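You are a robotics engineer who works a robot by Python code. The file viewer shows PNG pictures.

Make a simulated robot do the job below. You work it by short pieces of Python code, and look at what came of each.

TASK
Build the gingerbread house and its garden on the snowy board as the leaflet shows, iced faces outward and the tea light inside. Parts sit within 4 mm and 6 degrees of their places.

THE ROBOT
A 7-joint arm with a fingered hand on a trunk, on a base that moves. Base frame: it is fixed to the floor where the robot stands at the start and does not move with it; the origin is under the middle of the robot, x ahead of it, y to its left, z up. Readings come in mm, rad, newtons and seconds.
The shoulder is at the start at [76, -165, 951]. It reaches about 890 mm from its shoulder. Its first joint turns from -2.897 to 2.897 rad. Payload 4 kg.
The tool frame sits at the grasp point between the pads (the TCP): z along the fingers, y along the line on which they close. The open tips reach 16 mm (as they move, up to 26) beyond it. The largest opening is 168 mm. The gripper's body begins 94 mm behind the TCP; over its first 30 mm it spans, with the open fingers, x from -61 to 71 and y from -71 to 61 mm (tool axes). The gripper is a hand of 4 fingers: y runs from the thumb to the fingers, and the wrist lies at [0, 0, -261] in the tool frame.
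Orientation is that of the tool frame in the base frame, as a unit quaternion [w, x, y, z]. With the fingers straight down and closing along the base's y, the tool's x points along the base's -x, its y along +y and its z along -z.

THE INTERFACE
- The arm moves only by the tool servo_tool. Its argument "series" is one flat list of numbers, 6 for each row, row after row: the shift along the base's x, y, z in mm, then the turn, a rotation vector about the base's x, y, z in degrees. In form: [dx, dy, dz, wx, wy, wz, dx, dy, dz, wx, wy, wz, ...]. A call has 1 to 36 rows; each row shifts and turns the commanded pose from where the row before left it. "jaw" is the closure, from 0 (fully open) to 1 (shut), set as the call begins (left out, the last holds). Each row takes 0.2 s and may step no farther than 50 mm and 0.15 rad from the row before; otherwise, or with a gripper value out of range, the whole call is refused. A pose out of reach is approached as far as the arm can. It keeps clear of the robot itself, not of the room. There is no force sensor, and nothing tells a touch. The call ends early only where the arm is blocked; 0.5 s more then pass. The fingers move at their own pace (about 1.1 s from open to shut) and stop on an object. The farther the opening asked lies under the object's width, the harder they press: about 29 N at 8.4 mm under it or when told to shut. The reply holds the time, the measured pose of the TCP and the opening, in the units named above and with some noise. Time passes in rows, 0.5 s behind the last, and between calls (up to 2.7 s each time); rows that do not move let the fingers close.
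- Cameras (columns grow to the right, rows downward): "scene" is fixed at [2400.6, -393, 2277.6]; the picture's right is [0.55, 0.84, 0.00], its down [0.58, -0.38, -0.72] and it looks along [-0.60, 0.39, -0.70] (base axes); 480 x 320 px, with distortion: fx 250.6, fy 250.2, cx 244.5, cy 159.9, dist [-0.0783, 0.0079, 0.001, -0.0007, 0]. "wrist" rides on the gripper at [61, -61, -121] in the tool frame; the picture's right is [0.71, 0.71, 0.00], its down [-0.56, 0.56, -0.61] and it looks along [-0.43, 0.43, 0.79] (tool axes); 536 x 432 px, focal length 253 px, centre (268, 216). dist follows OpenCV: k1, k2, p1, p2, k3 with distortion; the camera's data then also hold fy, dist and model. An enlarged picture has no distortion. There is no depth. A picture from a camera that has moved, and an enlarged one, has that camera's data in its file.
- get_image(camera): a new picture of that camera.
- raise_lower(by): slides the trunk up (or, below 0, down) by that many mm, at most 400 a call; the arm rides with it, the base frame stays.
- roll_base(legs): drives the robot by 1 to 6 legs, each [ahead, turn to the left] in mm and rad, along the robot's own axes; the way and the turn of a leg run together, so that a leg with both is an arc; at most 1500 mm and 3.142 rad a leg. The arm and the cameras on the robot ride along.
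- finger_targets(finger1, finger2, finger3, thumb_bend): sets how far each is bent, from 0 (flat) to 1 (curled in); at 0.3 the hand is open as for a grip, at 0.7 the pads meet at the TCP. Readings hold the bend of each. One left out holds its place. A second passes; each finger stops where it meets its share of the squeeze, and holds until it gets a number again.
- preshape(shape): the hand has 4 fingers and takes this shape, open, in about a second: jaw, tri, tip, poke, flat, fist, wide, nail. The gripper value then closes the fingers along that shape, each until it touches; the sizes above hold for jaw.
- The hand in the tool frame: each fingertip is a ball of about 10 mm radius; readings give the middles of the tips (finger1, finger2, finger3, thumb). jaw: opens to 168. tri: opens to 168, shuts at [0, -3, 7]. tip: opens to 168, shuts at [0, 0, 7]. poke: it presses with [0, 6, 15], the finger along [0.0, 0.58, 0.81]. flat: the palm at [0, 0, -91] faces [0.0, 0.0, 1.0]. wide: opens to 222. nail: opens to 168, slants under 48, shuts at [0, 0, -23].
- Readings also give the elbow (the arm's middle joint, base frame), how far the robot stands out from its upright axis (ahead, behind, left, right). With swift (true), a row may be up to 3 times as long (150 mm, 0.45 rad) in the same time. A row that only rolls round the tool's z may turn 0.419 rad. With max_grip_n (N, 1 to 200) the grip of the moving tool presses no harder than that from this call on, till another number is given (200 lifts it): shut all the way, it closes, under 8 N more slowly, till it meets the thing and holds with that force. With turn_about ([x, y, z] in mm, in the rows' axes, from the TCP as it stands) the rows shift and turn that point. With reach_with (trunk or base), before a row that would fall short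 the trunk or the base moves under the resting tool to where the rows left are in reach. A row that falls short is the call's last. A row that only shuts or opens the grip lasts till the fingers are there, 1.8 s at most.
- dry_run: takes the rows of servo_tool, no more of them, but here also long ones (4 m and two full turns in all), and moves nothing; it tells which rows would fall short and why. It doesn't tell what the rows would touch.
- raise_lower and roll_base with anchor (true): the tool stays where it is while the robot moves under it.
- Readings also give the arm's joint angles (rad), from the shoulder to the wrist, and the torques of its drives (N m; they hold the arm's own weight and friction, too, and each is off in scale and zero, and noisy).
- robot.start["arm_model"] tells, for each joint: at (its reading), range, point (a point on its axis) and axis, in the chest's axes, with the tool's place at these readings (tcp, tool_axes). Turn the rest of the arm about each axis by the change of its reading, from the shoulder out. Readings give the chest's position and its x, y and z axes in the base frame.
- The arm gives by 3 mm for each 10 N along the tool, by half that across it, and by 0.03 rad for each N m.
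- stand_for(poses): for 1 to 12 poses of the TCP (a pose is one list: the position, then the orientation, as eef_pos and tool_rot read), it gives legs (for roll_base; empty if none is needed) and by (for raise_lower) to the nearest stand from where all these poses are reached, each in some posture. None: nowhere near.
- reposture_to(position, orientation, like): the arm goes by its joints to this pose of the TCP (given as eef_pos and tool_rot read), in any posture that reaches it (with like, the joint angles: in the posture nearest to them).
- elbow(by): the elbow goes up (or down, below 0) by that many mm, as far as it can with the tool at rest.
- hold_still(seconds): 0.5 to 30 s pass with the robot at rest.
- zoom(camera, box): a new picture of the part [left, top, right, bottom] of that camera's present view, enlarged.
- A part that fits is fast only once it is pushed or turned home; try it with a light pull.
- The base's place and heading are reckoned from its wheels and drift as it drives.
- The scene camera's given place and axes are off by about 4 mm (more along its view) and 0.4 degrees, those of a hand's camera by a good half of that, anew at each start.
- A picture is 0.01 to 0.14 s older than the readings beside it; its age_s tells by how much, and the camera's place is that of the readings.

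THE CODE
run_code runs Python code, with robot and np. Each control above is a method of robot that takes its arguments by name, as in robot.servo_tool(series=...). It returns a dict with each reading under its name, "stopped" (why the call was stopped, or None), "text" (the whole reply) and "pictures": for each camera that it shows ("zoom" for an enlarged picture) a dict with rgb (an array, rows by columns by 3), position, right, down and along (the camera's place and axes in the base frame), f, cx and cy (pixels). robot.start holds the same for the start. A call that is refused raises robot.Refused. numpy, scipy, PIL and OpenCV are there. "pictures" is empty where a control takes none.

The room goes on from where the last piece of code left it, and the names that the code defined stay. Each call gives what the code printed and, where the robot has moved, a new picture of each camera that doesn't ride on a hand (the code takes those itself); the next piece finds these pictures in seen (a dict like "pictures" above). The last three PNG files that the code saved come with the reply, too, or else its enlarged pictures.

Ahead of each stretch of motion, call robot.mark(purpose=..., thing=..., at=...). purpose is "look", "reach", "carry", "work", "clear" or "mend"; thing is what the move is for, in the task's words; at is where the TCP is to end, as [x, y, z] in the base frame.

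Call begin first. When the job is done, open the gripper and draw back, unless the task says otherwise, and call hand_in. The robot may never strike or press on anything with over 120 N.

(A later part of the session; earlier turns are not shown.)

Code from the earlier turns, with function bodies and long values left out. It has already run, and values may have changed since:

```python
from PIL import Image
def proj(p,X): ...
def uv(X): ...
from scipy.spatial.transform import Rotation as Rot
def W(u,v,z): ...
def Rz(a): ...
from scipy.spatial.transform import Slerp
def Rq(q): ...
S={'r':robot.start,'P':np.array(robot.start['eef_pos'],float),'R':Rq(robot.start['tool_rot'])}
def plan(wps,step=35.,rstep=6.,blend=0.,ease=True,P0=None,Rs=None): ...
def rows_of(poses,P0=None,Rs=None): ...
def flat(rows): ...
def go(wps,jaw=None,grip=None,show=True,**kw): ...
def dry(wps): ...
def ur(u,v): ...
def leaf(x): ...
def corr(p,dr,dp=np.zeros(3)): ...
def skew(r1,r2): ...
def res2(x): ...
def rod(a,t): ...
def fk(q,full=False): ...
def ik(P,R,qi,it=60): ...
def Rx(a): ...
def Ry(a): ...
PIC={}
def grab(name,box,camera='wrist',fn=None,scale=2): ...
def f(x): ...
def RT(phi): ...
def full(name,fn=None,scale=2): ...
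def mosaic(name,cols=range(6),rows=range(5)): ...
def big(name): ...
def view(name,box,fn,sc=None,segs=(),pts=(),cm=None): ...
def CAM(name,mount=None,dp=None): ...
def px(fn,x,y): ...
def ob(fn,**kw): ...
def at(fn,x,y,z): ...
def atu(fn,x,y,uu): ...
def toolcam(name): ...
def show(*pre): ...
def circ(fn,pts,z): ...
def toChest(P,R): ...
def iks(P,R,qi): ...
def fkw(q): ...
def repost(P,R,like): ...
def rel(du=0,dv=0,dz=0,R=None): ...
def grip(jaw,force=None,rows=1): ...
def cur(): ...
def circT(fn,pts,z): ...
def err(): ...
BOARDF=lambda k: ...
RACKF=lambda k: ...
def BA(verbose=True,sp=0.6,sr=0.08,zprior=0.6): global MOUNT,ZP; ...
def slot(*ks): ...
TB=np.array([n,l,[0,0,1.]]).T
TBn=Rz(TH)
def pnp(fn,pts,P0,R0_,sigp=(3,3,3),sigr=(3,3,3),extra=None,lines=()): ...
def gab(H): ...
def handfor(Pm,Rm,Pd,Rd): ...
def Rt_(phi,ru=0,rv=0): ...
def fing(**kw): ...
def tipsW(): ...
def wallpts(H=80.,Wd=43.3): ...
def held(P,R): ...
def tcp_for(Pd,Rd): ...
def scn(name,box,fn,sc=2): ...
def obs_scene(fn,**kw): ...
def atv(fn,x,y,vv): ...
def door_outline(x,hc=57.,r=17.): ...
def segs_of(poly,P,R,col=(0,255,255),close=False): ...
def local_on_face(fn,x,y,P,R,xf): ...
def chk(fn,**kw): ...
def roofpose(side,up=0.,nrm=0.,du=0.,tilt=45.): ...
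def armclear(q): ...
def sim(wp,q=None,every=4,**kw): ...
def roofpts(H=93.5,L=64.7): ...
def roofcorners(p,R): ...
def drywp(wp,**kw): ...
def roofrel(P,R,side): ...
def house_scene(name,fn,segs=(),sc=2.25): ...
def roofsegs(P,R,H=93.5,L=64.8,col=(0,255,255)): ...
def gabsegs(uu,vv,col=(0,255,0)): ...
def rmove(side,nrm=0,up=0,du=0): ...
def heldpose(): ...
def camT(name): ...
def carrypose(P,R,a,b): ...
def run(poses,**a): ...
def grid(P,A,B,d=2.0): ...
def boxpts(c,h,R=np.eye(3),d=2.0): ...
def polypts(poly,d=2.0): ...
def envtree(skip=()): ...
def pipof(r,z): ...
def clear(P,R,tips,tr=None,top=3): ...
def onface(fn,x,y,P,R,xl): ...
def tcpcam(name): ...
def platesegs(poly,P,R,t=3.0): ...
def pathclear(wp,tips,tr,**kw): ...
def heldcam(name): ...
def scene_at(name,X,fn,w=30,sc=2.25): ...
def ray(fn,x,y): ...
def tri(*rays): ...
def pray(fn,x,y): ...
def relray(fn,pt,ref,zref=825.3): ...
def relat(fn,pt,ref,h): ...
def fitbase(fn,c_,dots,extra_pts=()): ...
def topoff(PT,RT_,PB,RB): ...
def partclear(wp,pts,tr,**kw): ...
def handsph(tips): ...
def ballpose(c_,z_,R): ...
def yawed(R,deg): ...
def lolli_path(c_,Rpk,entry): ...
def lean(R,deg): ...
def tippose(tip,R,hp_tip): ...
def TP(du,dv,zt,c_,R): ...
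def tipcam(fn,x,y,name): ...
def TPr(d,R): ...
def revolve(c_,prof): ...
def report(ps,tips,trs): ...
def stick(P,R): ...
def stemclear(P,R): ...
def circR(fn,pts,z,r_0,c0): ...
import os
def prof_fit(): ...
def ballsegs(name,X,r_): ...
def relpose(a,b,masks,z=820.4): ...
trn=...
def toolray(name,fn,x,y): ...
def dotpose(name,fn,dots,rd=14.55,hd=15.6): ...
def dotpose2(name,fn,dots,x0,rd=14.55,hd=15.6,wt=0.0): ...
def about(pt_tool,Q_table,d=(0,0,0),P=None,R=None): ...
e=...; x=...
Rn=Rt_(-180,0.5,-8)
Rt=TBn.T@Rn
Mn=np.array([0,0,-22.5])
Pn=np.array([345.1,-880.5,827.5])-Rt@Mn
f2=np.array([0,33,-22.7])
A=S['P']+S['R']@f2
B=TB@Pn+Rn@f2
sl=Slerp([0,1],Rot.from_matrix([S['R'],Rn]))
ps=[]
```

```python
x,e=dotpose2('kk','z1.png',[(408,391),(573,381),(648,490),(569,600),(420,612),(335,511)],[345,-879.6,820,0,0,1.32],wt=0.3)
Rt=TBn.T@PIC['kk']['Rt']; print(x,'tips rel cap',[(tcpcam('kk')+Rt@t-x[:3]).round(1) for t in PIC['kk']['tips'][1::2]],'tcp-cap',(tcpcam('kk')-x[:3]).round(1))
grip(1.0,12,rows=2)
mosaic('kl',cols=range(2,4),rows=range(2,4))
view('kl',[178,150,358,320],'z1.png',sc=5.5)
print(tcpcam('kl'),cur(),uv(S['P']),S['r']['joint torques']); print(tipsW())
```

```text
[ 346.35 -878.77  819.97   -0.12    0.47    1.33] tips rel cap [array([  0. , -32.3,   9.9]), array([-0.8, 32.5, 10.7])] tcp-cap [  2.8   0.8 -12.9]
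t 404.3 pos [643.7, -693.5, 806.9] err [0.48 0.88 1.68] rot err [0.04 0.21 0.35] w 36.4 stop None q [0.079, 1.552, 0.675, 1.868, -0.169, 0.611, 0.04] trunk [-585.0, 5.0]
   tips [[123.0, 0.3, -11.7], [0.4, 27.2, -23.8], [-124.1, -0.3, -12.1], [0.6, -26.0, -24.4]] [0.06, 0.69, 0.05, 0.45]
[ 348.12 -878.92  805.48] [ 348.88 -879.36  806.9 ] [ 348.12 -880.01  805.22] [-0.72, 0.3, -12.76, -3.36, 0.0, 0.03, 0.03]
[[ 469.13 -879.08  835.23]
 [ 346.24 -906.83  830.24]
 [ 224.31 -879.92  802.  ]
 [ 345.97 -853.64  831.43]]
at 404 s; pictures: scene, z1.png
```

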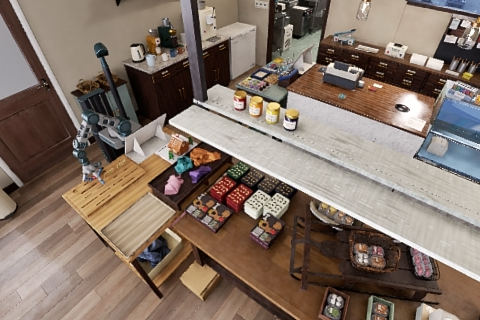

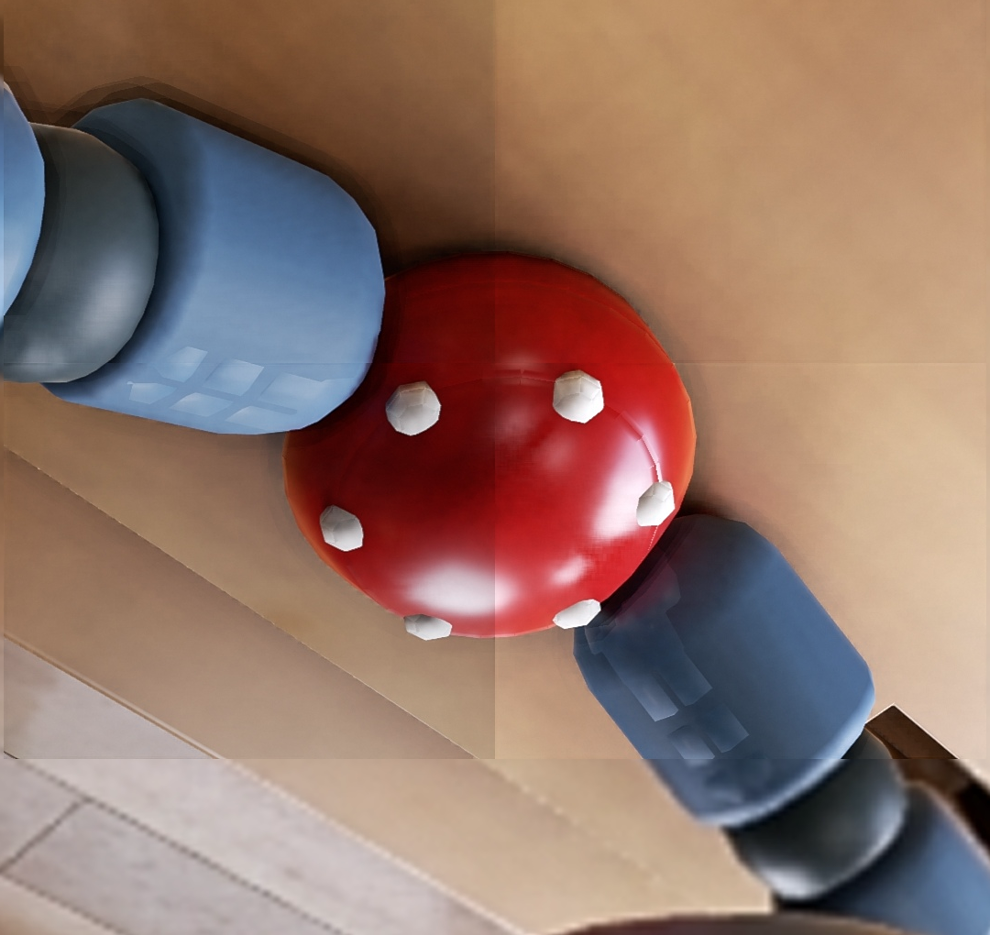

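```python
robot.mark(purpose='carry',thing='mushroom cap',at=list(map(float,W(591.7,-143.6,840))))
run([rel(0,0,0.02),rel(0,0,0.04),rel(0,0,0.06),rel(0,0.1,2),rel(0,0.3,4.5),rel(0,0.4,7.5),rel(0,0.4,10)])
mosaic('km',cols=range(2,4),rows=range(2,4))
view('km',[178,150,358,320],'z1.png',sc=5.5)
print(tcpcam('km'),cur(),uv(S['P']),S['r']['fingertips'],S['r']['joint torques']); print(tipsW())
```

```text
t 406.2 pos [644.9, -692.9, 815.6] err [1.82 1.11 0.38] rot err [0.06 0.09 0.35] w 35.7 stop None q [0.079, 1.552, 0.653, 1.871, -0.171, 0.628, 0.044] trunk [-585.0, 5.0]
[ 348.64 -877.99  814.42] [ 350.22 -879.24  815.6 ] [ 348.12 -879.61  815.22] [[106.3, -0.4, 0.4], [0.4, 27.2, -23.8], [-111.3, 0.0, -2.3], [0.6, -26.0, -24.4]] [-0.05, 0.08, -13.68, -4.49, -0.38, 0.11, 0.09]
[[ 455.53 -878.21  829.88]
 [ 347.53 -906.69  838.95]
 [ 239.69 -879.91  802.52]
 [ 347.26 -853.51  840.11]]
at 406 s; pictures: scene, z1.png
```

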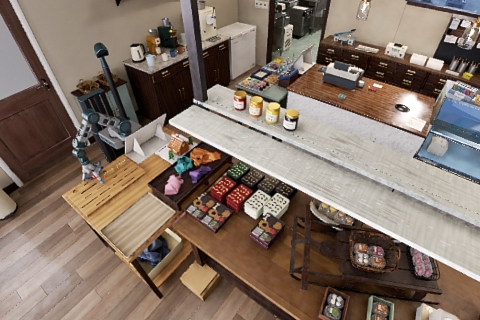

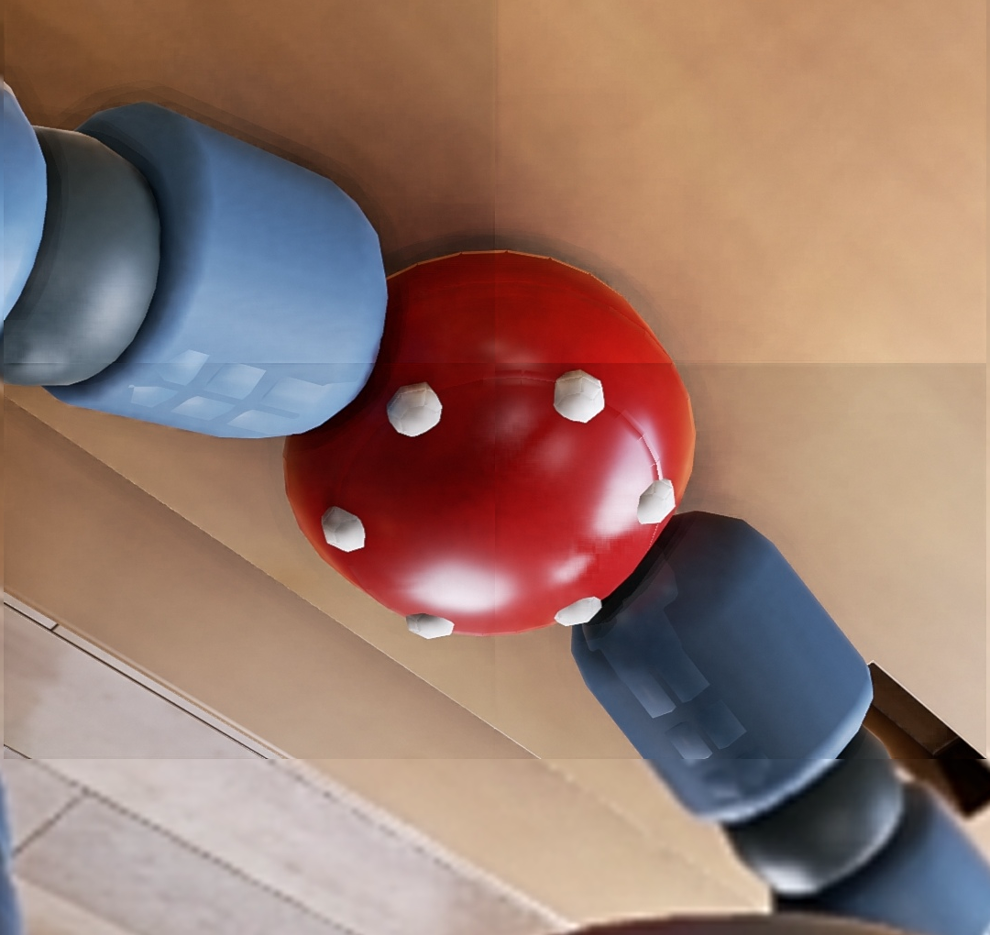

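```python
go([rel(0,0,8)+(4,),rel(0,0,26)+(8,)])
mosaic('kn',cols=range(2,4),rows=range(2,4))
view('kn',[178,150,358,320],'z1.png',sc=5.5)
print(tcpcam('kn'),cur(),uv(S['P']),S['r']['fingertips'],S['r']['joint torques']); print(tipsW())
```

```text
t 407.8 pos [643.6, -692.0, 840.5] err [ 0.52  2.01 -0.72] rot err [0.06 0.09 0.35] w 35.7 stop None q [0.079, 1.555, 0.579, 1.878, -0.18, 0.693, 0.056] trunk [-585.0, 5.0]
[ 348.95 -878.86  839.82] [ 349.33 -877.93  840.5 ] [ 348.12 -879.61  841.22] [[103.9, -0.7, 2.5], [0.4, 27.2, -23.8], [-104.0, 0.0, 1.1], [0.6, -26.0, -24.4]] [0.03, -0.1, -13.55, -4.58, -0.41, 0.12, 0.1]
[[ 452.56 -876.59  852.37]
 [ 346.64 -905.38  863.85]
 [ 246.5  -878.52  825.06]
 [ 346.37 -852.2   865.01]]
at 408 s; pictures: scene, z1.png
```

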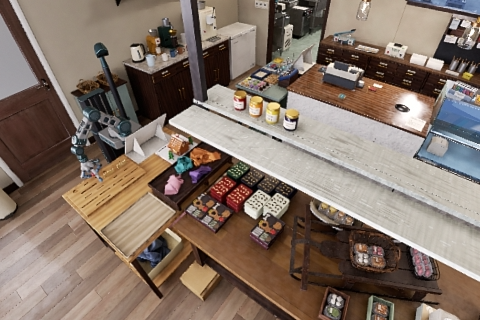

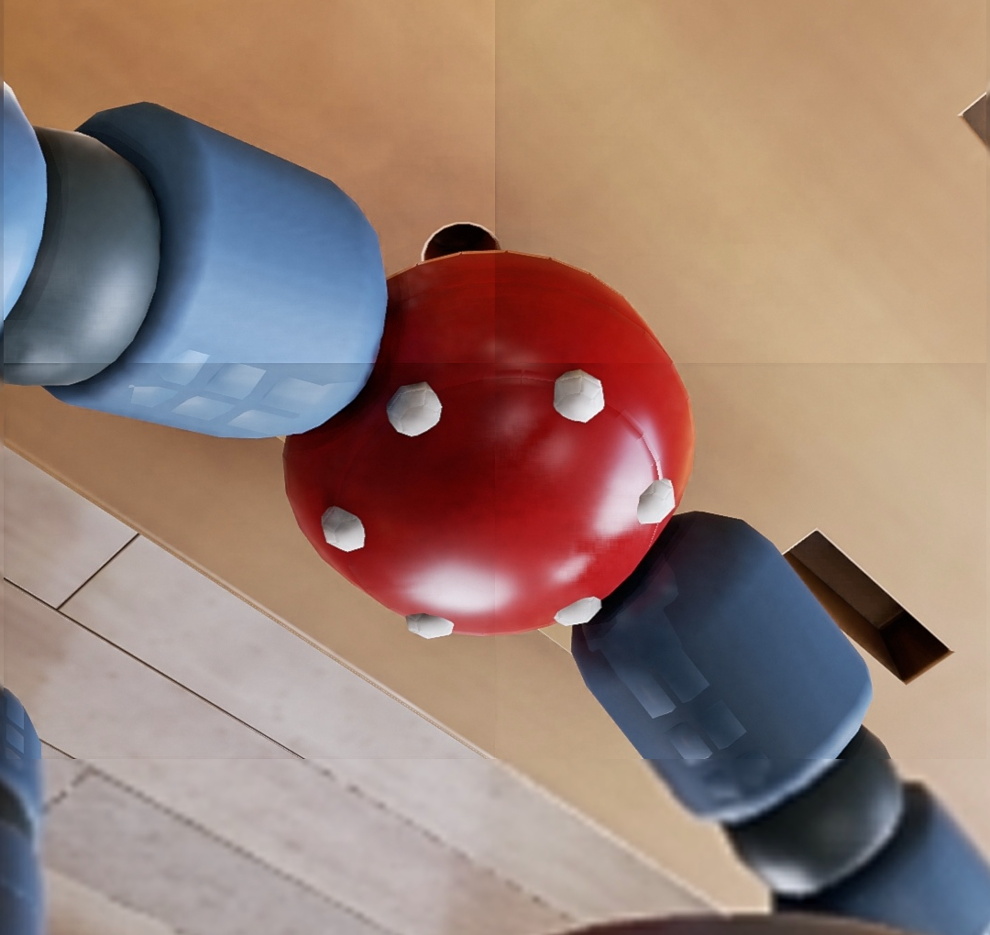

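```python
capdots=[(414,409),(579,395),(656,501),(579,611),(429,625),(343,529)]
x,e=dotpose2('kn','z1.png',capdots,[346,-878.8,854,0,0,1.33],wt=0.05); print(x,e)
print('hole',circ('z1.png',[(422,258),(428,240),(445,226),(465,222),(487,228),(499,246)],820.4))
Rt=TBn.T@PIC['kn']['Rt']; Q=Rot.from_rotvec([x[3],x[4],0],degrees=True).as_matrix()
S['hp']=Rt.T@(x[:3]-tcpcam('kn')); S['hR']=Rt.T@Q; print(S['hp'],S['hR'][:,2])
def handsph2(tips,pips):
    out=[];lab=[]
    for k,(t,p,dv) in enumerate(zip(tips,pips,[(1,0),(0,1),(-1,0),(0,-1)])):
        t=np.array(t,float); p=np.array(p,float); c0=np.array([40.,-119.])
        for s_ in np.linspace(0,1,13): q_=t+(p-t)*s_; out.append([q_[0]*dv[0],q_[0]*dv[1],q_[1],(10 if s_==0 else 12) if s_<0.9 else 15]); lab.append('f%d dist %.1f'%(k+1,s_))
        for s_ in np.linspace(0.1,1,10): q_=p+(c0-p)*s_; out.append([q_[0]*dv[0],q_[0]*dv[1],q_[1],14]); lab.append('f%d prox'%(k+1))
    for z_ in (-140,-160,-180,-200,-220,-240,-261): out.append([0,0,z_,46]); lab.append('body')
    for s_ in (0.6,0.8,1.0): out.append([63*s_,-63*s_,-126,18]); lab.append('cam')
    return np.array(out),lab
def clear2(P,R,HS,tree_,top=3):
    tree,lab=tree_; H,hl=HS; X=np.array(P)+H[:,:3]@(TBn.T@R).T; d,i=tree.query(X); d=d-H[:,3]; res=[];seen_=set()
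    for j in np.argsort(d):
        key=(hl[j].split()[0],lab[i[j]])
        if key not in seen_: seen_.add(key); res.append((float(round(d[j],1)),hl[j],str(lab[i[j]])))
        if len(res)>=top: break
    return res
HSn=handsph2([(100,4),(27,-24),(100,4),(27,-24)],[(77,-55),(81,-57.5),(77,-55),(81,-57.5)])
HSo=handsph2([(124,-12),(33,-23),(124,-12),(33,-23)],[(83,-59),(83,-58.5),(83,-59),(83,-58.5)])
def cappose(c,yaw,ru=0,rv=0):
    "TCP pose (table P, base R) for cap base centre c, cap yawed by yaw from the present, tilted by ru, rv"
    Qc=Ry(rv)@Rx(ru)@Rz(yaw); Rt_t=Qc@S['hR'].T; return np.array(c,float)-Rt_t@S['hp'],TBn@Rt_t
for yaw in (250,254,257,260,263,266,270):
    for ru,rv in ((0,0),(0,-2),(1.5,-2)):
        P_,R_=cappose([591.7,-143.6,846],yaw,ru,rv); print(yaw,ru,rv,clear2(P_,R_,HSn,trn,4),clear2(P_,R_,HSo,trn,1))
```

```text
[ 345.82 -880.36  853.6     0.73    0.52    1.34] 0.11331646920478988
hole (array([ 346.84, -879.  ]), np.float64(9.59682696296325))
[ -1.2    1.33 -14.09] [ 0.15  0.   -0.99]
250 0 0 [(-2.4, 'f4 dist 1.0', 'roof1'), (5.7, 'f1 dist 0.3', 'lolliL'), (9.4, 'f4 dist 0.5', 'gables'), (10.6, 'cam', 'roof1')] [(-3.2, 'f4 dist 1.0', 'roof1')]
250 0 -2 [(-3.2, 'f4 dist 1.0', 'roof1'), (5.5, 'f1 dist 0.3', 'lolliL'), (7.9, 'f4 dist 0.5', 'gables'), (11.7, 'cam', 'roof1')] [(-3.8, 'f4 dist 1.0', 'roof1')]
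250 1.5 -2 [(-4.1, 'f4 dist 1.0', 'roof1'), (4.9, 'f1 dist 0.3', 'lolliL'), (7.7, 'f4 dist 0.5', 'gables'), (8.2, 'cam', 'roof1')] [(-4.9, 'f4 dist 1.0', 'roof1')]
254 0 0 [(2.9, 'f4 dist 1.0', 'roof1'), (4.5, 'f1 dist 0.3', 'lolliL'), (12.3, 'f4 dist 0.5', 'gables'), (12.4, 'f4 prox', 'baseL')] [(2.3, 'f4 dist 1.0', 'topL')]
254 0 -2 [(2.4, 'f4 dist 1.0', 'roof1'), (4.2, 'f1 dist 0.3', 'lolliL'), (10.8, 'f4 dist 0.5', 'gables'), (14.2, 'cam', 'roof1')] [(1.9, 'f4 dist 1.0', 'roof1')]
254 1.5 -2 [(1.3, 'f4 dist 1.0', 'roof1'), (3.5, 'f1 dist 0.3', 'lolliL'), (10.5, 'f4 dist 0.5', 'gables'), (10.7, 'cam', 'roof1')] [(0.8, 'f4 dist 1.0', 'roof1')]
257 0 0 [(1.5, 'f4 dist 1.0', 'topL'), (2.1, 'f4 dist 0.9', 'baseL'), (4.1, 'f1 dist 0.3', 'lolliL'), (14.5, 'f4 dist 0.5', 'gables')] [(-0.2, 'f4 dist 1.0', 'topL')]
257 0 -2 [(2.4, 'f4 dist 1.0', 'baseL'), (3.9, 'f1 dist 0.3', 'lolliL'), (13.0, 'f4 dist 0.5', 'gables'), (16.2, 'cam', 'roof1')] [(1.7, 'f4 dist 1.0', 'topL')]
257 1.5 -2 [(3.1, 'f1 dist 0.3', 'lolliL'), (3.4, 'f4 dist 1.0', 'baseL'), (12.7, 'f4 dist 0.5', 'gables'), (12.8, 'cam', 'roof1')] [(2.0, 'f4 dist 1.0', 'topL')]
260 0 0 [(-2.7, 'f4 dist 1.0', 'baseL'), (4.4, 'f1 dist 0.3', 'lolliL'), (16.7, 'f4 dist 0.5', 'gables'), (17.0, 'cam', 'roof1')] [(-2.9, 'f4 dist 1.0', 'baseL')]
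260 0 -2 [(-1.7, 'f4 dist 1.0', 'baseL'), (4.2, 'f1 dist 0.3', 'lolliL'), (15.4, 'f4 dist 0.5', 'gables'), (18.3, 'cam', 'roof1')] [(-2.2, 'f4 dist 1.0', 'baseL')]
260 1.5 -2 [(-0.8, 'f4 dist 1.0', 'baseL'), (3.4, 'f1 dist 0.3', 'lolliL'), (15.0, 'f4 dist 0.5', 'gables'), (15.0, 'cam', 'roof1')] [(-1.1, 'f4 dist 1.0', 'baseL')]
263 0 0 [(-6.8, 'f4 dist 1.0', 'baseL'), (5.3, 'f1 dist 0.3', 'lolliL'), (16.4, 'f1 prox', 'roof1'), (19.1, 'cam', 'roof1')] [(-7.3, 'f4 dist 1.0', 'baseL')]
263 0 -2 [(-5.5, 'f4 dist 1.0', 'baseL'), (5.0, 'f1 dist 0.3', 'lolliL'), (18.0, 'f4 dist 0.4', 'gables'), (18.9, 'f1 prox', 'roof1')] [(-6.2, 'f4 dist 1.0', 'baseL')]
263 1.5 -2 [(-4.6, 'f4 dist 1.0', 'baseL'), (4.3, 'f1 dist 0.3', 'lolliL'), (17.2, 'cam', 'roof1'), (17.3, 'f4 dist 0.5', 'gables')] [(-5.3, 'f4 dist 1.0', 'baseL')]
266 0 0 [(-10.4, 'f4 dist 1.0', 'baseL'), (6.6, 'f1 dist 0.3', 'lolliL'), (13.4, 'f1 prox', 'roof1'), (21.4, 'cam', 'roof1')] [(-11.4, 'f4 dist 1.0', 'baseL')]
266 0 -2 [(-8.3, 'f4 dist 1.0', 'baseL'), (6.4, 'f1 dist 0.3', 'lolliL'), (15.8, 'f1 prox', 'roof1'), (21.1, 'f4 dist 0.3', 'gables')] [(-9.6, 'f4 dist 1.0', 'baseL')]
266 1.5 -2 [(-7.7, 'f4 dist 1.0', 'baseL'), (5.7, 'f1 dist 0.3', 'lolliL'), (15.8, 'f1 prox', 'roof1'), (19.6, 'cam', 'roof1')] [(-8.9, 'f4 dist 1.0', 'baseL')]
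270 0 0 [(-10.4, 'f4 dist 1.0', 'baseL'), (9.2, 'f1 dist 0.3', 'lolliL'), (9.4, 'f1 prox', 'roof1'), (10.2, 'f1 dist 0.2', 'door')] [(-11.4, 'f4 dist 1.0', 'baseL')]
270 0 -2 [(-8.3, 'f4 dist 1.0', 'baseL'), (9.0, 'f1 dist 0.3', 'lolliL'), (10.3, 'f1 dist 0.1', 'door'), (11.6, 'f1 prox', 'roof1')] [(-9.5, 'f4 dist 1.0', 'baseL')]
270 1.5 -2 [(-8.6, 'f4 dist 1.0', 'baseL'), (8.4, 'f1 dist 0.3', 'lolliL'), (10.2, 'f1 dist 0.1', 'door'), (11.6, 'f1 prox', 'roof1')] [(-9.9, 'f4 dist 1.0', 'baseL')]
at 408 s; pictures: none, as the robot has not moved
```

```python
P_,R_=cappose([591.7,-143.6,848],256,0.7,-2); Rt=TBn.T@R_; print(P_,[ (P_+Rt@t).round(1) for t in ([100,0,4],[-100,0,4],[0,-81,-57.5],[0,81,-57.5],[61,-61,-121],[0,0,-261])])
X=TB@(P_+Rt@[-100,0,4])
for k in PIC:
    try:
        c=CAM(k); p=proj(c,X); d=X-c['position']
        if 'scene' not in PIC[k] and 0<p[0]<536 and 0<p[1]<300 and d@c['along']>0 and np.linalg.norm(d)<420: print(k,p.round(),round(np.linalg.norm(d)),end='; ')
    except Exception as e: pass
view('m5',[0,0,536,432],'z1.png',sc=2,pts=[X,TB@(P_+Rt@[0,-81,-57.5])])
scene_at('sk',[640,-130,850],'z2.png',w=60)
```

```text
[ 592.68 -146.9   834.22] [array([ 569. , -243.8,  842.9]), array([616.3, -51.1, 817.6]), array([ 671.5, -158.4,  893.5]), array([ 514.1, -120.4,  888.9]), array([ 637.8, -204.2,  963.7]), array([ 593.3, -112.9, 1093. ])]
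c0 [322. 292.] 360; c3 [390. 154.] 266; e1 [228. 268.] 415; e2 [228. 271.] 410; e3 [227. 278.] 401; e4 [227. 278.] 402; h0 [106.  70.] 327; h1 [51. 82.] 256; h2 [44. 86.] 248; h3 [33. 91.] 238; j0 [465. 209.] 420; j1 [484. 260.] 376; j2 [488. 266.] 372; j3 [490. 267.] 371; j4 [490. 269.] 370; j5 [494. 278.] 366; l0 [390. 269.] 341; l1 [400. 276.] 332; l2 [401. 281.] 327; l3 [405. 289.] 321; n0 [222. 127.] 387; n1 [212. 120.] 385; n2 [212. 119.] 382; n3 [213. 120.] 381; r4 [409. 200.] 399; r5 [411. 204.] 391; r6 [412. 204.] 390; c4 [395. 155.] 262; c5 [397. 160.] 254; c6 [401. 165.] 248; c7 [401. 165.] 248; q4 [456. 188.] 268; q5 [458. 211.] 263; q6 [460. 214.] 262; q7 [460. 214.] 262; m3 [394.  95.] 192; m4 [399.  97.] 190; m5 [404.  98.] 182; m6 [409. 105.] 174; m7 [408. 106.] 174;
at 408 s; pictures: z1.png, z2.png
```

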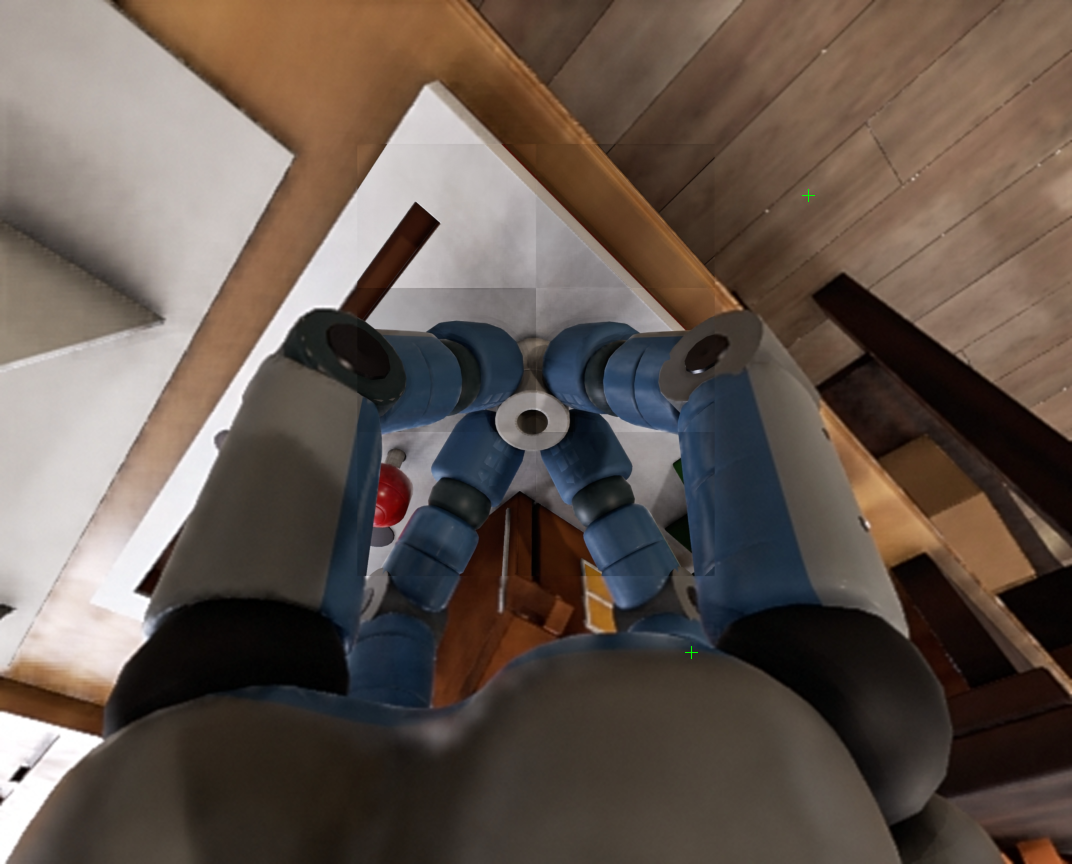

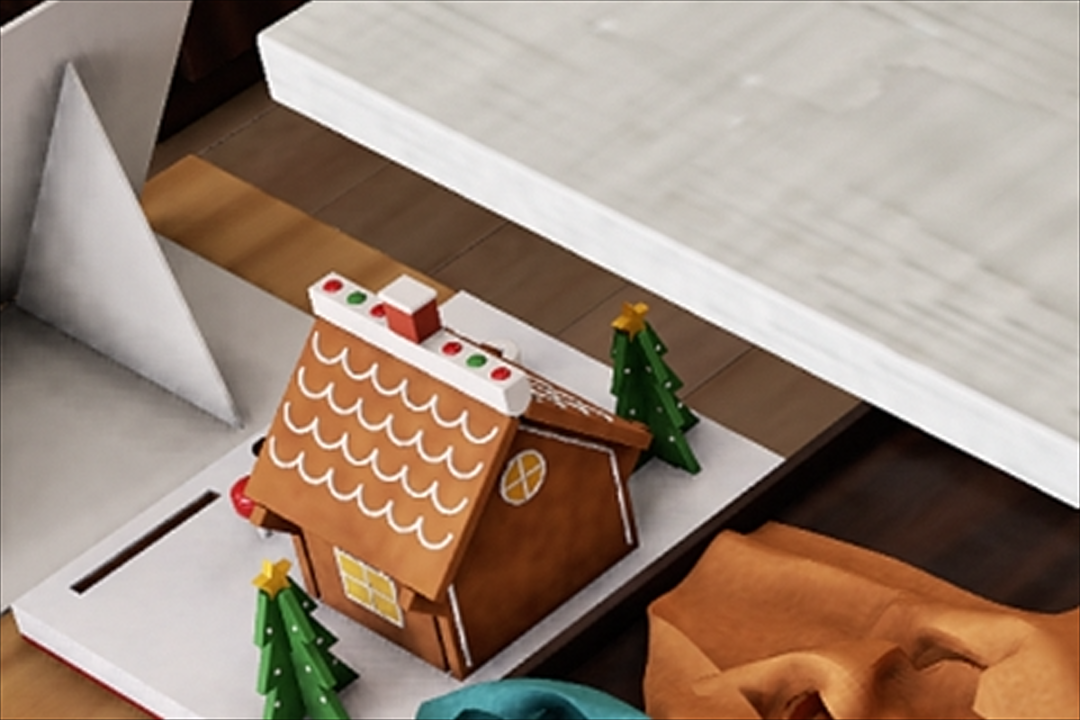

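```python
def capR(yaw,k):
    "hand orientation: present one yawed; k blends in the levelling of the cap"
    Rl=cappose([0,0,0],0,0,0)[1]; R0_=Slerp([0,1],Rot.from_matrix([S['R'],Rl]))(k).as_matrix()
    return TBn@Ry(-2*k)@Rx(0.7*k)@Rz(yaw)@TBn.T@R0_
Pf,Rf=cappose([591.7,-143.6,878],256,0.7,-2); print(Pf)
wps=[(W(358,-872,895),capR(10,0),22),(W(490,-750,1000),capR(85,0.2),45),(W(612,-530,1045),capR(165,0.5),45),(W(615,-290,1052),capR(228,0.8),45),(TB@(Pf+[0,2,165]),capR(256,1),40),(TB@(Pf+[0,1,90]),Rf,28),(TB@(Pf+[0,0,35]),Rf,20)]
ps=plan(wps,rstep=8.0,blend=1.5); print(len(ps))
for P_,R_ in ps: print(uv(P_).round(),clear2(uv(P_),R_,HSn,trn,2))
```

```text
[ 592.68 -146.9   864.22]
42
[ 349. -879.  846.] [(216.8, 'f4 dist 1.0', 'leaflet'), (230.9, 'cam', 'leaflet')]
[ 351. -877.  856.] [(216.3, 'f4 dist 1.0', 'leaflet'), (228.3, 'cam', 'leaflet')]
[ 355. -874.  873.] [(215.4, 'f4 dist 1.0', 'leaflet'), (223.7, 'cam', 'leaflet')]
[ 362. -868.  890.] [(212.5, 'f4 dist 1.0', 'leaflet'), (215.2, 'cam', 'leaflet')]
[ 372. -858.  905.] [(203.7, 'cam', 'leaflet'), (207.7, 'f4 dist 1.0', 'leaflet')]
[ 386. -846.  917.] [(189.9, 'cam', 'leaflet'), (201.4, 'f4 dist 1.0', 'leaflet')]
[ 400. -833.  928.] [(176.9, 'cam', 'leaflet'), (195.6, 'f4 dist 1.0', 'leaflet')]
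[ 414. -820.  940.] [(165.5, 'cam', 'leaflet'), (190.8, 'f4 dist 1.0', 'leaflet')]
[ 428. -807.  951.] [(155.7, 'cam', 'leaflet'), (169.5, 'f1 dist 0.1', 'leaflet')]
[ 442. -794.  962.] [(147.4, 'cam', 'leaflet'), (149.4, 'f1 dist 0.1', 'leaflet')]
[ 456. -781.  973.] [(130.5, 'f1 dist 0.1', 'leaflet'), (140.7, 'cam', 'leaflet')]
[ 470. -768.  984.] [(113.0, 'f1 dist 0.1', 'leaflet'), (136.0, 'cam', 'leaflet')]
[ 484. -753.  994.] [(95.5, 'f1 dist 0.1', 'leaflet'), (131.1, 'cam', 'leaflet')]
[ 497. -735. 1001.] [(77.9, 'f1 dist 0.1', 'leaflet'), (124.7, 'cam', 'leaflet')]
[ 509. -715. 1007.] [(61.1, 'f1 dist 0.1', 'leaflet'), (116.8, 'cam', 'leaflet')]
[ 521. -693. 1012.] [(46.6, 'f1 dist 0.2', 'leaflet'), (108.5, 'cam', 'leaflet')]
[ 533. -671. 1016.] [(35.4, 'f1 dist 0.4', 'leaflet'), (101.8, 'cam', 'leaflet')]
[ 546. -649. 1021.] [(29.2, 'f1 dist 0.4', 'leaflet'), (97.0, 'cam', 'leaflet')]
[ 558. -627. 1025.] [(29.3, 'f1 dist 0.3', 'leaflet'), (94.6, 'cam', 'leaflet')]
[ 570. -605. 1030.] [(30.5, 'f1 dist 0.2', 'leaflet'), (95.2, 'cam', 'leaflet')]
[ 582. -583. 1034.] [(32.6, 'f1 dist 0.1', 'leaflet'), (99.1, 'cam', 'leaflet')]
[ 594. -561. 1039.] [(35.8, 'f1 dist 0.1', 'leaflet'), (106.4, 'cam', 'leaflet')]
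[ 604. -538. 1042.] [(39.0, 'f1 dist 0.1', 'leaflet'), (115.0, 'cam', 'leaflet')]
[ 610. -511. 1045.] [(41.1, 'f1 dist 0.1', 'leaflet'), (124.0, 'cam', 'leaflet')]
[ 612. -483. 1046.] [(42.0, 'f1 dist 0.1', 'leaflet'), (132.1, 'cam', 'leaflet')]
[ 613. -452. 1047.] [(42.6, 'f1 dist 0.1', 'leaflet'), (124.5, 'f3 dist 0.0', 'topR')]
[ 613. -422. 1048.] [(45.1, 'f1 dist 0.1', 'leaflet'), (107.3, 'f3 dist 0.0', 'topR')]
[ 614. -391. 1049.] [(49.4, 'f1 dist 0.1', 'leaflet'), (92.2, 'f3 dist 0.0', 'ridge')]
[ 614. -361. 1050.] [(54.2, 'f3 dist 0.0', 'ridge'), (55.5, 'f1 dist 0.1', 'leaflet')]
[ 614. -331. 1051.] [(29.1, 'f3 dist 0.0', 'ridge'), (63.2, 'f1 dist 0.1', 'leaflet')]
[ 613. -298. 1050.] [(30.0, 'f3 dist 0.0', 'ridge'), (70.9, 'f1 dist 0.1', 'leaflet')]
[ 610. -263. 1047.] [(58.1, 'f3 dist 0.1', 'ridge'), (74.1, 'f4 dist 0.1', 'ridge')]
[ 605. -225. 1042.] [(65.0, 'f2 dist 1.0', 'leaflet'), (69.2, 'f4 dist 0.1', 'ridge')]
[ 599. -188. 1034.] [(52.1, 'f2 dist 1.0', 'leaflet'), (77.3, 'f4 dist 0.2', 'ridge')]
[ 595. -163. 1021.] [(43.5, 'f2 dist 1.0', 'leaflet'), (62.4, 'f1 dist 0.0', 'ridge')]
[ 593. -148. 1001.] [(44.1, 'f2 dist 1.0', 'leaflet'), (47.8, 'f1 dist 0.0', 'ridge')]
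[ 592. -146.  976.] [(36.7, 'f1 dist 0.1', 'ridge'), (53.7, 'f2 dist 1.0', 'leaflet')]
[ 592. -146.  952.] [(35.1, 'f1 dist 0.2', 'ridge'), (65.1, 'f2 dist 1.0', 'leaflet')]
[ 592. -146.  929.] [(34.3, 'f1 dist 0.3', 'roof1'), (36.1, 'f1 dist 0.6', 'ridge')]
[ 592. -147.  913.] [(33.3, 'f1 dist 0.5', 'roof1'), (35.9, 'f1 dist 0.9', 'ridge')]
[ 592. -147.  903.] [(32.7, 'f1 dist 0.7', 'roof1'), (33.3, 'f4 dist 0.1', 'roof1')]
[ 592. -147.  899.] [(30.4, 'f4 dist 0.1', 'roof1'), (31.7, 'f1 dist 0.9', 'roof1')]
at 408 s; pictures: none, as the robot has not moved
```

```python
wps[-1]=(TB@(Pf+[0,0,10]),Rf,18)
ps=plan(wps,rstep=8.0,blend=1.5); print(len(ps), max(np.degrees(Rot.from_matrix(b[1]@a[1].T).magnitude()) for a,b in zip(ps[:-1],ps[1:])))
q_=sim(wps,rstep=8.0,blend=1.5)
sub=ps[1::2]+([ps[-1]] if len(ps)%2 else [])
print(robot.dry_run(series=flat(rows_of(sub)))['text'][:600])
```

```text
44 7.933469366917511
0 [ 348.92 -878.96  845.62] [ 0.08  1.56  0.57  1.88 -0.18  0.7   0.05] 0.0 leaflet 146
4 [ 372.04 -858.59  904.78] [ 0.04  1.53  0.42  1.87 -0.21  0.89 -0.15] 0.0 leaflet 145
8 [ 426.99 -807.84  949.99] [-0.06  1.46  0.31  1.86 -0.22  1.06 -0.49] 0.0 leaflet 146
12 [ 482.38 -754.42  992.99] [-0.16  1.34  0.23  1.8  -0.23  1.23 -0.8 ] 0.0 leaflet 148
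16 [ 532.03 -673.67 1015.57] [-0.3   1.21  0.17  1.8  -0.17  1.3  -1.14] 0.0 leaflet 148
20 [ 580.34 -586.55 1033.39] [-0.42  1.01  0.15  1.75 -0.07  1.37 -1.46] 0.0 leaflet 146
24 [ 612.17 -487.63 1046.18] [-0.52  0.75  0.14  1.72  0.09  1.4  -1.82] 0.0 leaflet 167
28 [ 613.83 -367.1  1049.75] [-0.63  0.48  0.14  1.71  0.26  1.4  -2.15] 0.0 leaflet 177
32 [ 606.16 -234.04 1043.18] [-0.72  0.18  0.26  1.59  0.41  1.38 -2.45] 0.0 leaflet 166
36 [ 592.48 -145.47  982.83] [-0.81  0.1   0.42  1.56  0.29  1.23 -2.46] 0.0 leaflet 132
40 [ 592.48 -146.52  900.82] [-0.82  0.14  0.54  1.69  0.18  0.99 -2.36] 0.0 leaflet 133
end [ 592.48 -146.86  874.22] [-0.82  0.14  0.59  1.7   0.16  0.92 -2.34] 0.0 133
every row is in reach
fingertips at the last pose, as now bent (base frame): [[620.0, -24.0, 886.0], [578.0, 78.0, 897.0], [592.0, 181.0, 860.0], [631.0, 85.0, 899.0]]
at 408 s; pictures: scene
```

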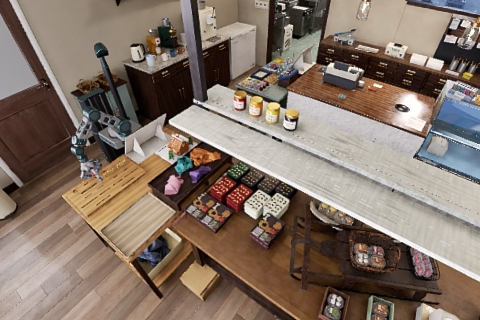

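```python
wp1=[(W(358,-872,895),capR(11,0),24),(W(492,-750,1000),capR(85,0.2),46),(W(614,-530,1045),capR(165,0.5),46),(W(615,-290,1052),capR(228,0.8),46),(TB@(Pf+[0,2,165]),capR(256,1),44),(TB@(Pf+[0,1,125]),Rf,30)]
ps=plan(wp1,rstep=8.4,blend=1.2); print(len(ps), max(np.degrees(Rot.from_matrix(b[1]@a[1].T).magnitude()) for a,b in zip(ps[:-1],ps[1:])), max(np.linalg.norm(b[0]-a[0]) for a,b in zip(ps[:-1],ps[1:])), min(clear2(uv(P_),R_,HSn,trn,1)[0] for P_,R_ in ps))
if len(ps)>36:
    ps=ps[:34]+[ps[-2] if len(ps)>37 else ps[-2],ps[-1]] if len(ps)==37 else ps
print(len(ps), max(np.degrees(Rot.from_matrix(b[1]@a[1].T).magnitude()) for a,b in zip(ps[:-1],ps[1:])), max(np.linalg.norm(b[0]-a[0]) for a,b in zip(ps[:-1],ps[1:])))
assert len(ps)<=36
robot.mark(purpose='carry',thing='mushroom cap',at=list(map(float,TB@cappose([591.7,-143.6,848],256,0.7,-2)[0])))
run(ps)
mosaic('ko',cols=range(1,5),rows=range(0,4))
view('ko',[0,0,536,432],'z1.png',sc=2)
view('ko',[178,150,358,320],'z2.png',sc=5.5)
print(tcpcam('ko'),cur(),uv(S['P']),S['r']['fingertips'])
```

```text
36 8.301776094465643 42.79250719139367 (27.8, 'f3 dist 0.0', 'ridge')
36 8.301776094465643 42.79250719139367
t 415.4 pos [604.9, 81.5, 988.7] err [-0.29  2.93 -0.52] rot err [-0.38  0.07  0.17] w 0.3 stop None q [-0.834, 0.133, 0.436, 1.536, 0.316, 1.248, -2.487] trunk [-585.0, 5.0]
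[ 592.79 -142.01  987.68] [ 593.27 -143.02  988.7 ] [ 592.48 -145.86  989.22] [[97.0, 0.2, 4.9], [0.6, 7.8, -23.8], [-98.1, -0.2, 5.4], [-0.8, -5.7, -24.5]]
at 415 s; pictures: scene, z1.png, z2.png
```

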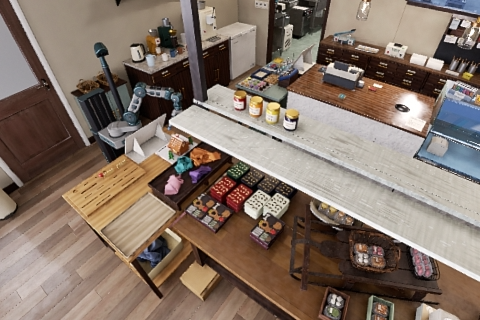

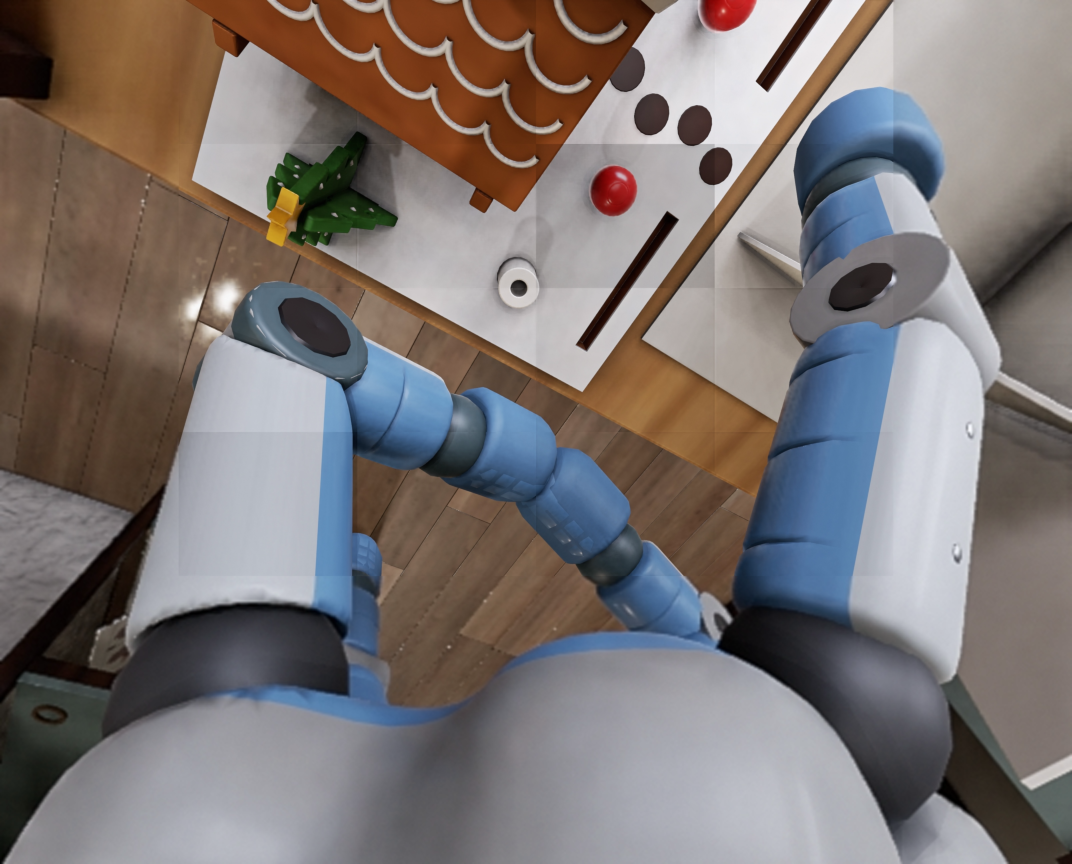

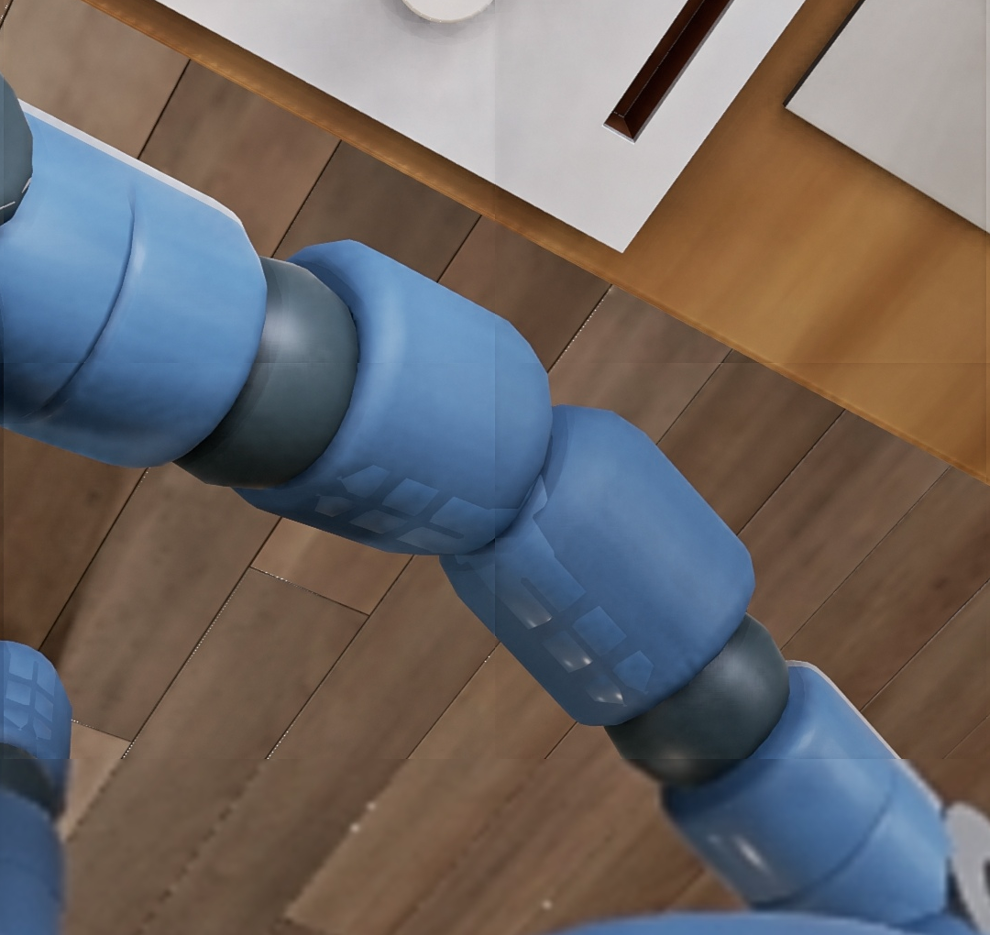

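```python
scene_at('sl',[480,-780,820],'z1.png',w=96)
scene_at('sm',[520,-450,820],'z2.png',w=96)
p=robot.zoom(camera='scene',box=[0,90,270,270])['pictures']['zoom']; Image.fromarray(np.asarray(p['rgb']).astype(np.uint8)).resize((1080,720),Image.BICUBIC).save('z3.png')
```

```text
at 415 s; pictures: z1.png, z2.png, z3.png
```

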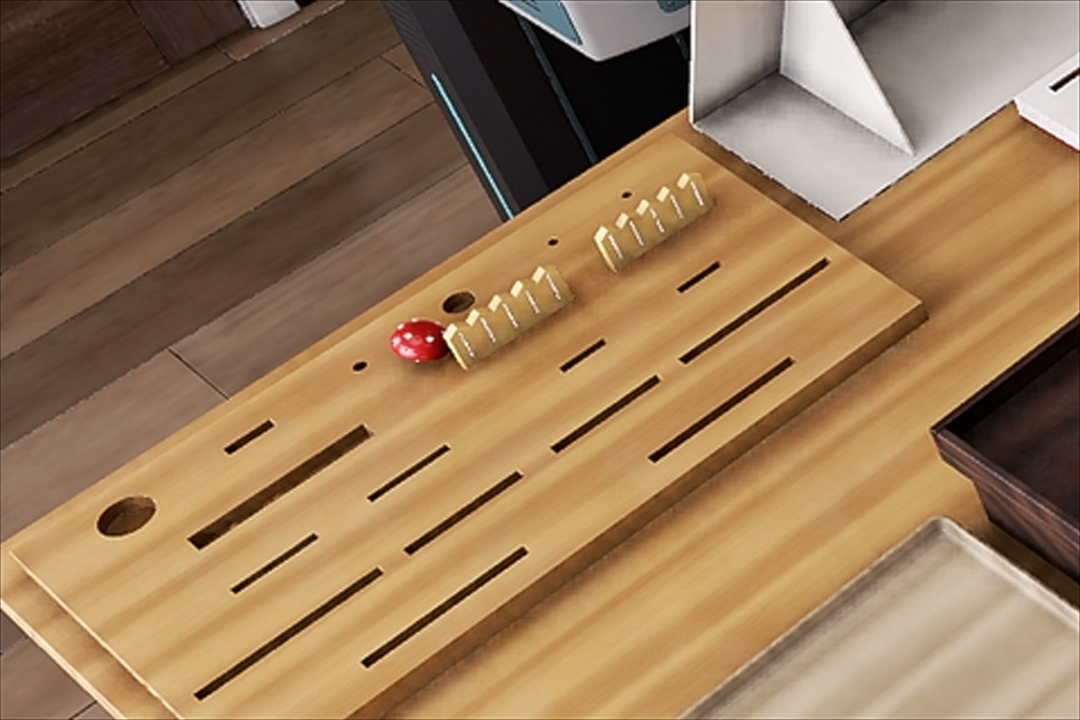

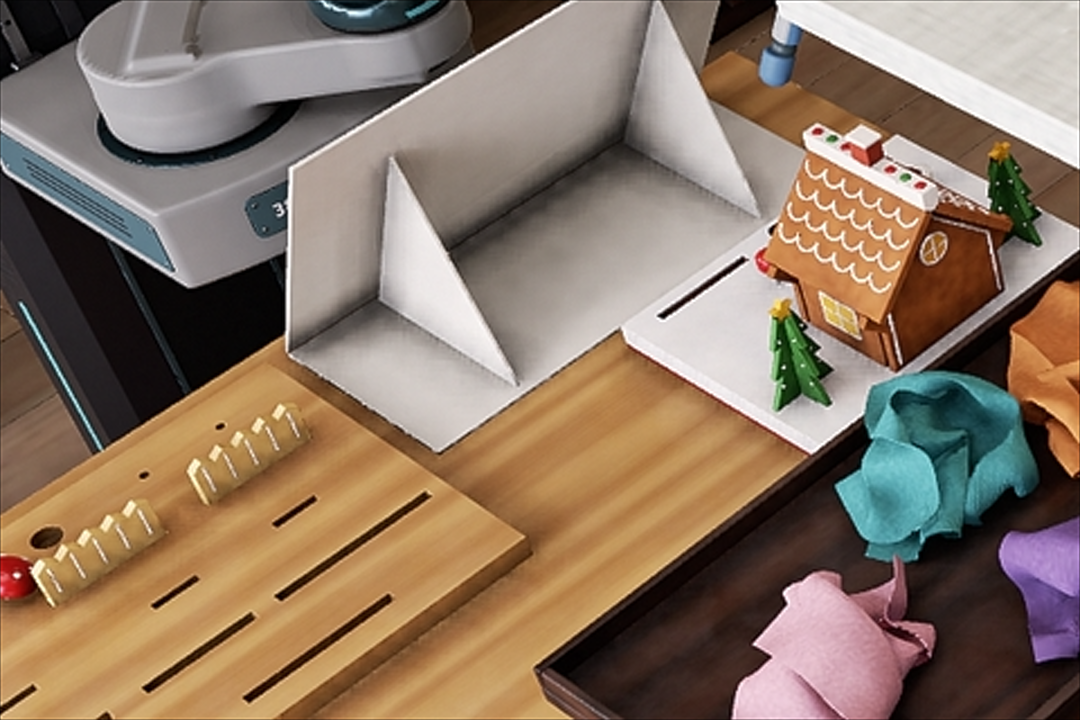

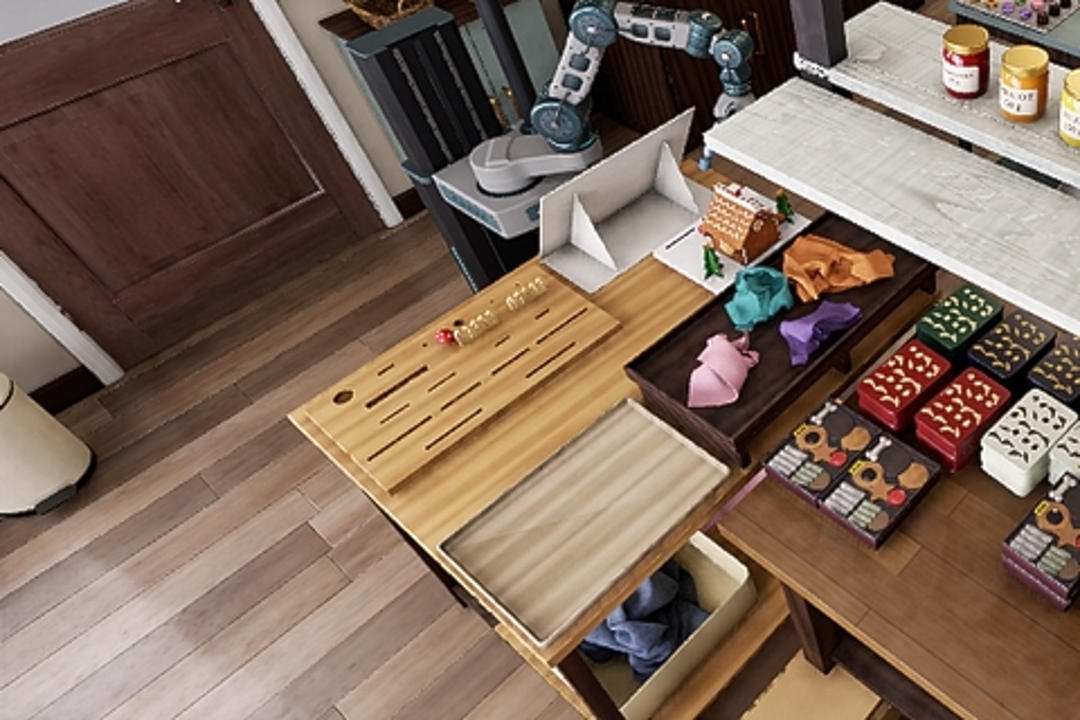

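```python
scene_at('sn',[375,-840,835],'z1.png',w=24)
for z in (828,832,836): print(z,at('z1.png',540,360,z))
print(uv(CAM('sn')['position']))
```

```text
828 [ 343.32 -846.77  828.  ]
832 [ 348.09 -847.87  832.  ]
836 [ 352.86 -848.96  836.  ]
[ 2078.34 -1244.81  2283.21]
at 415 s; pictures: z1.png
```

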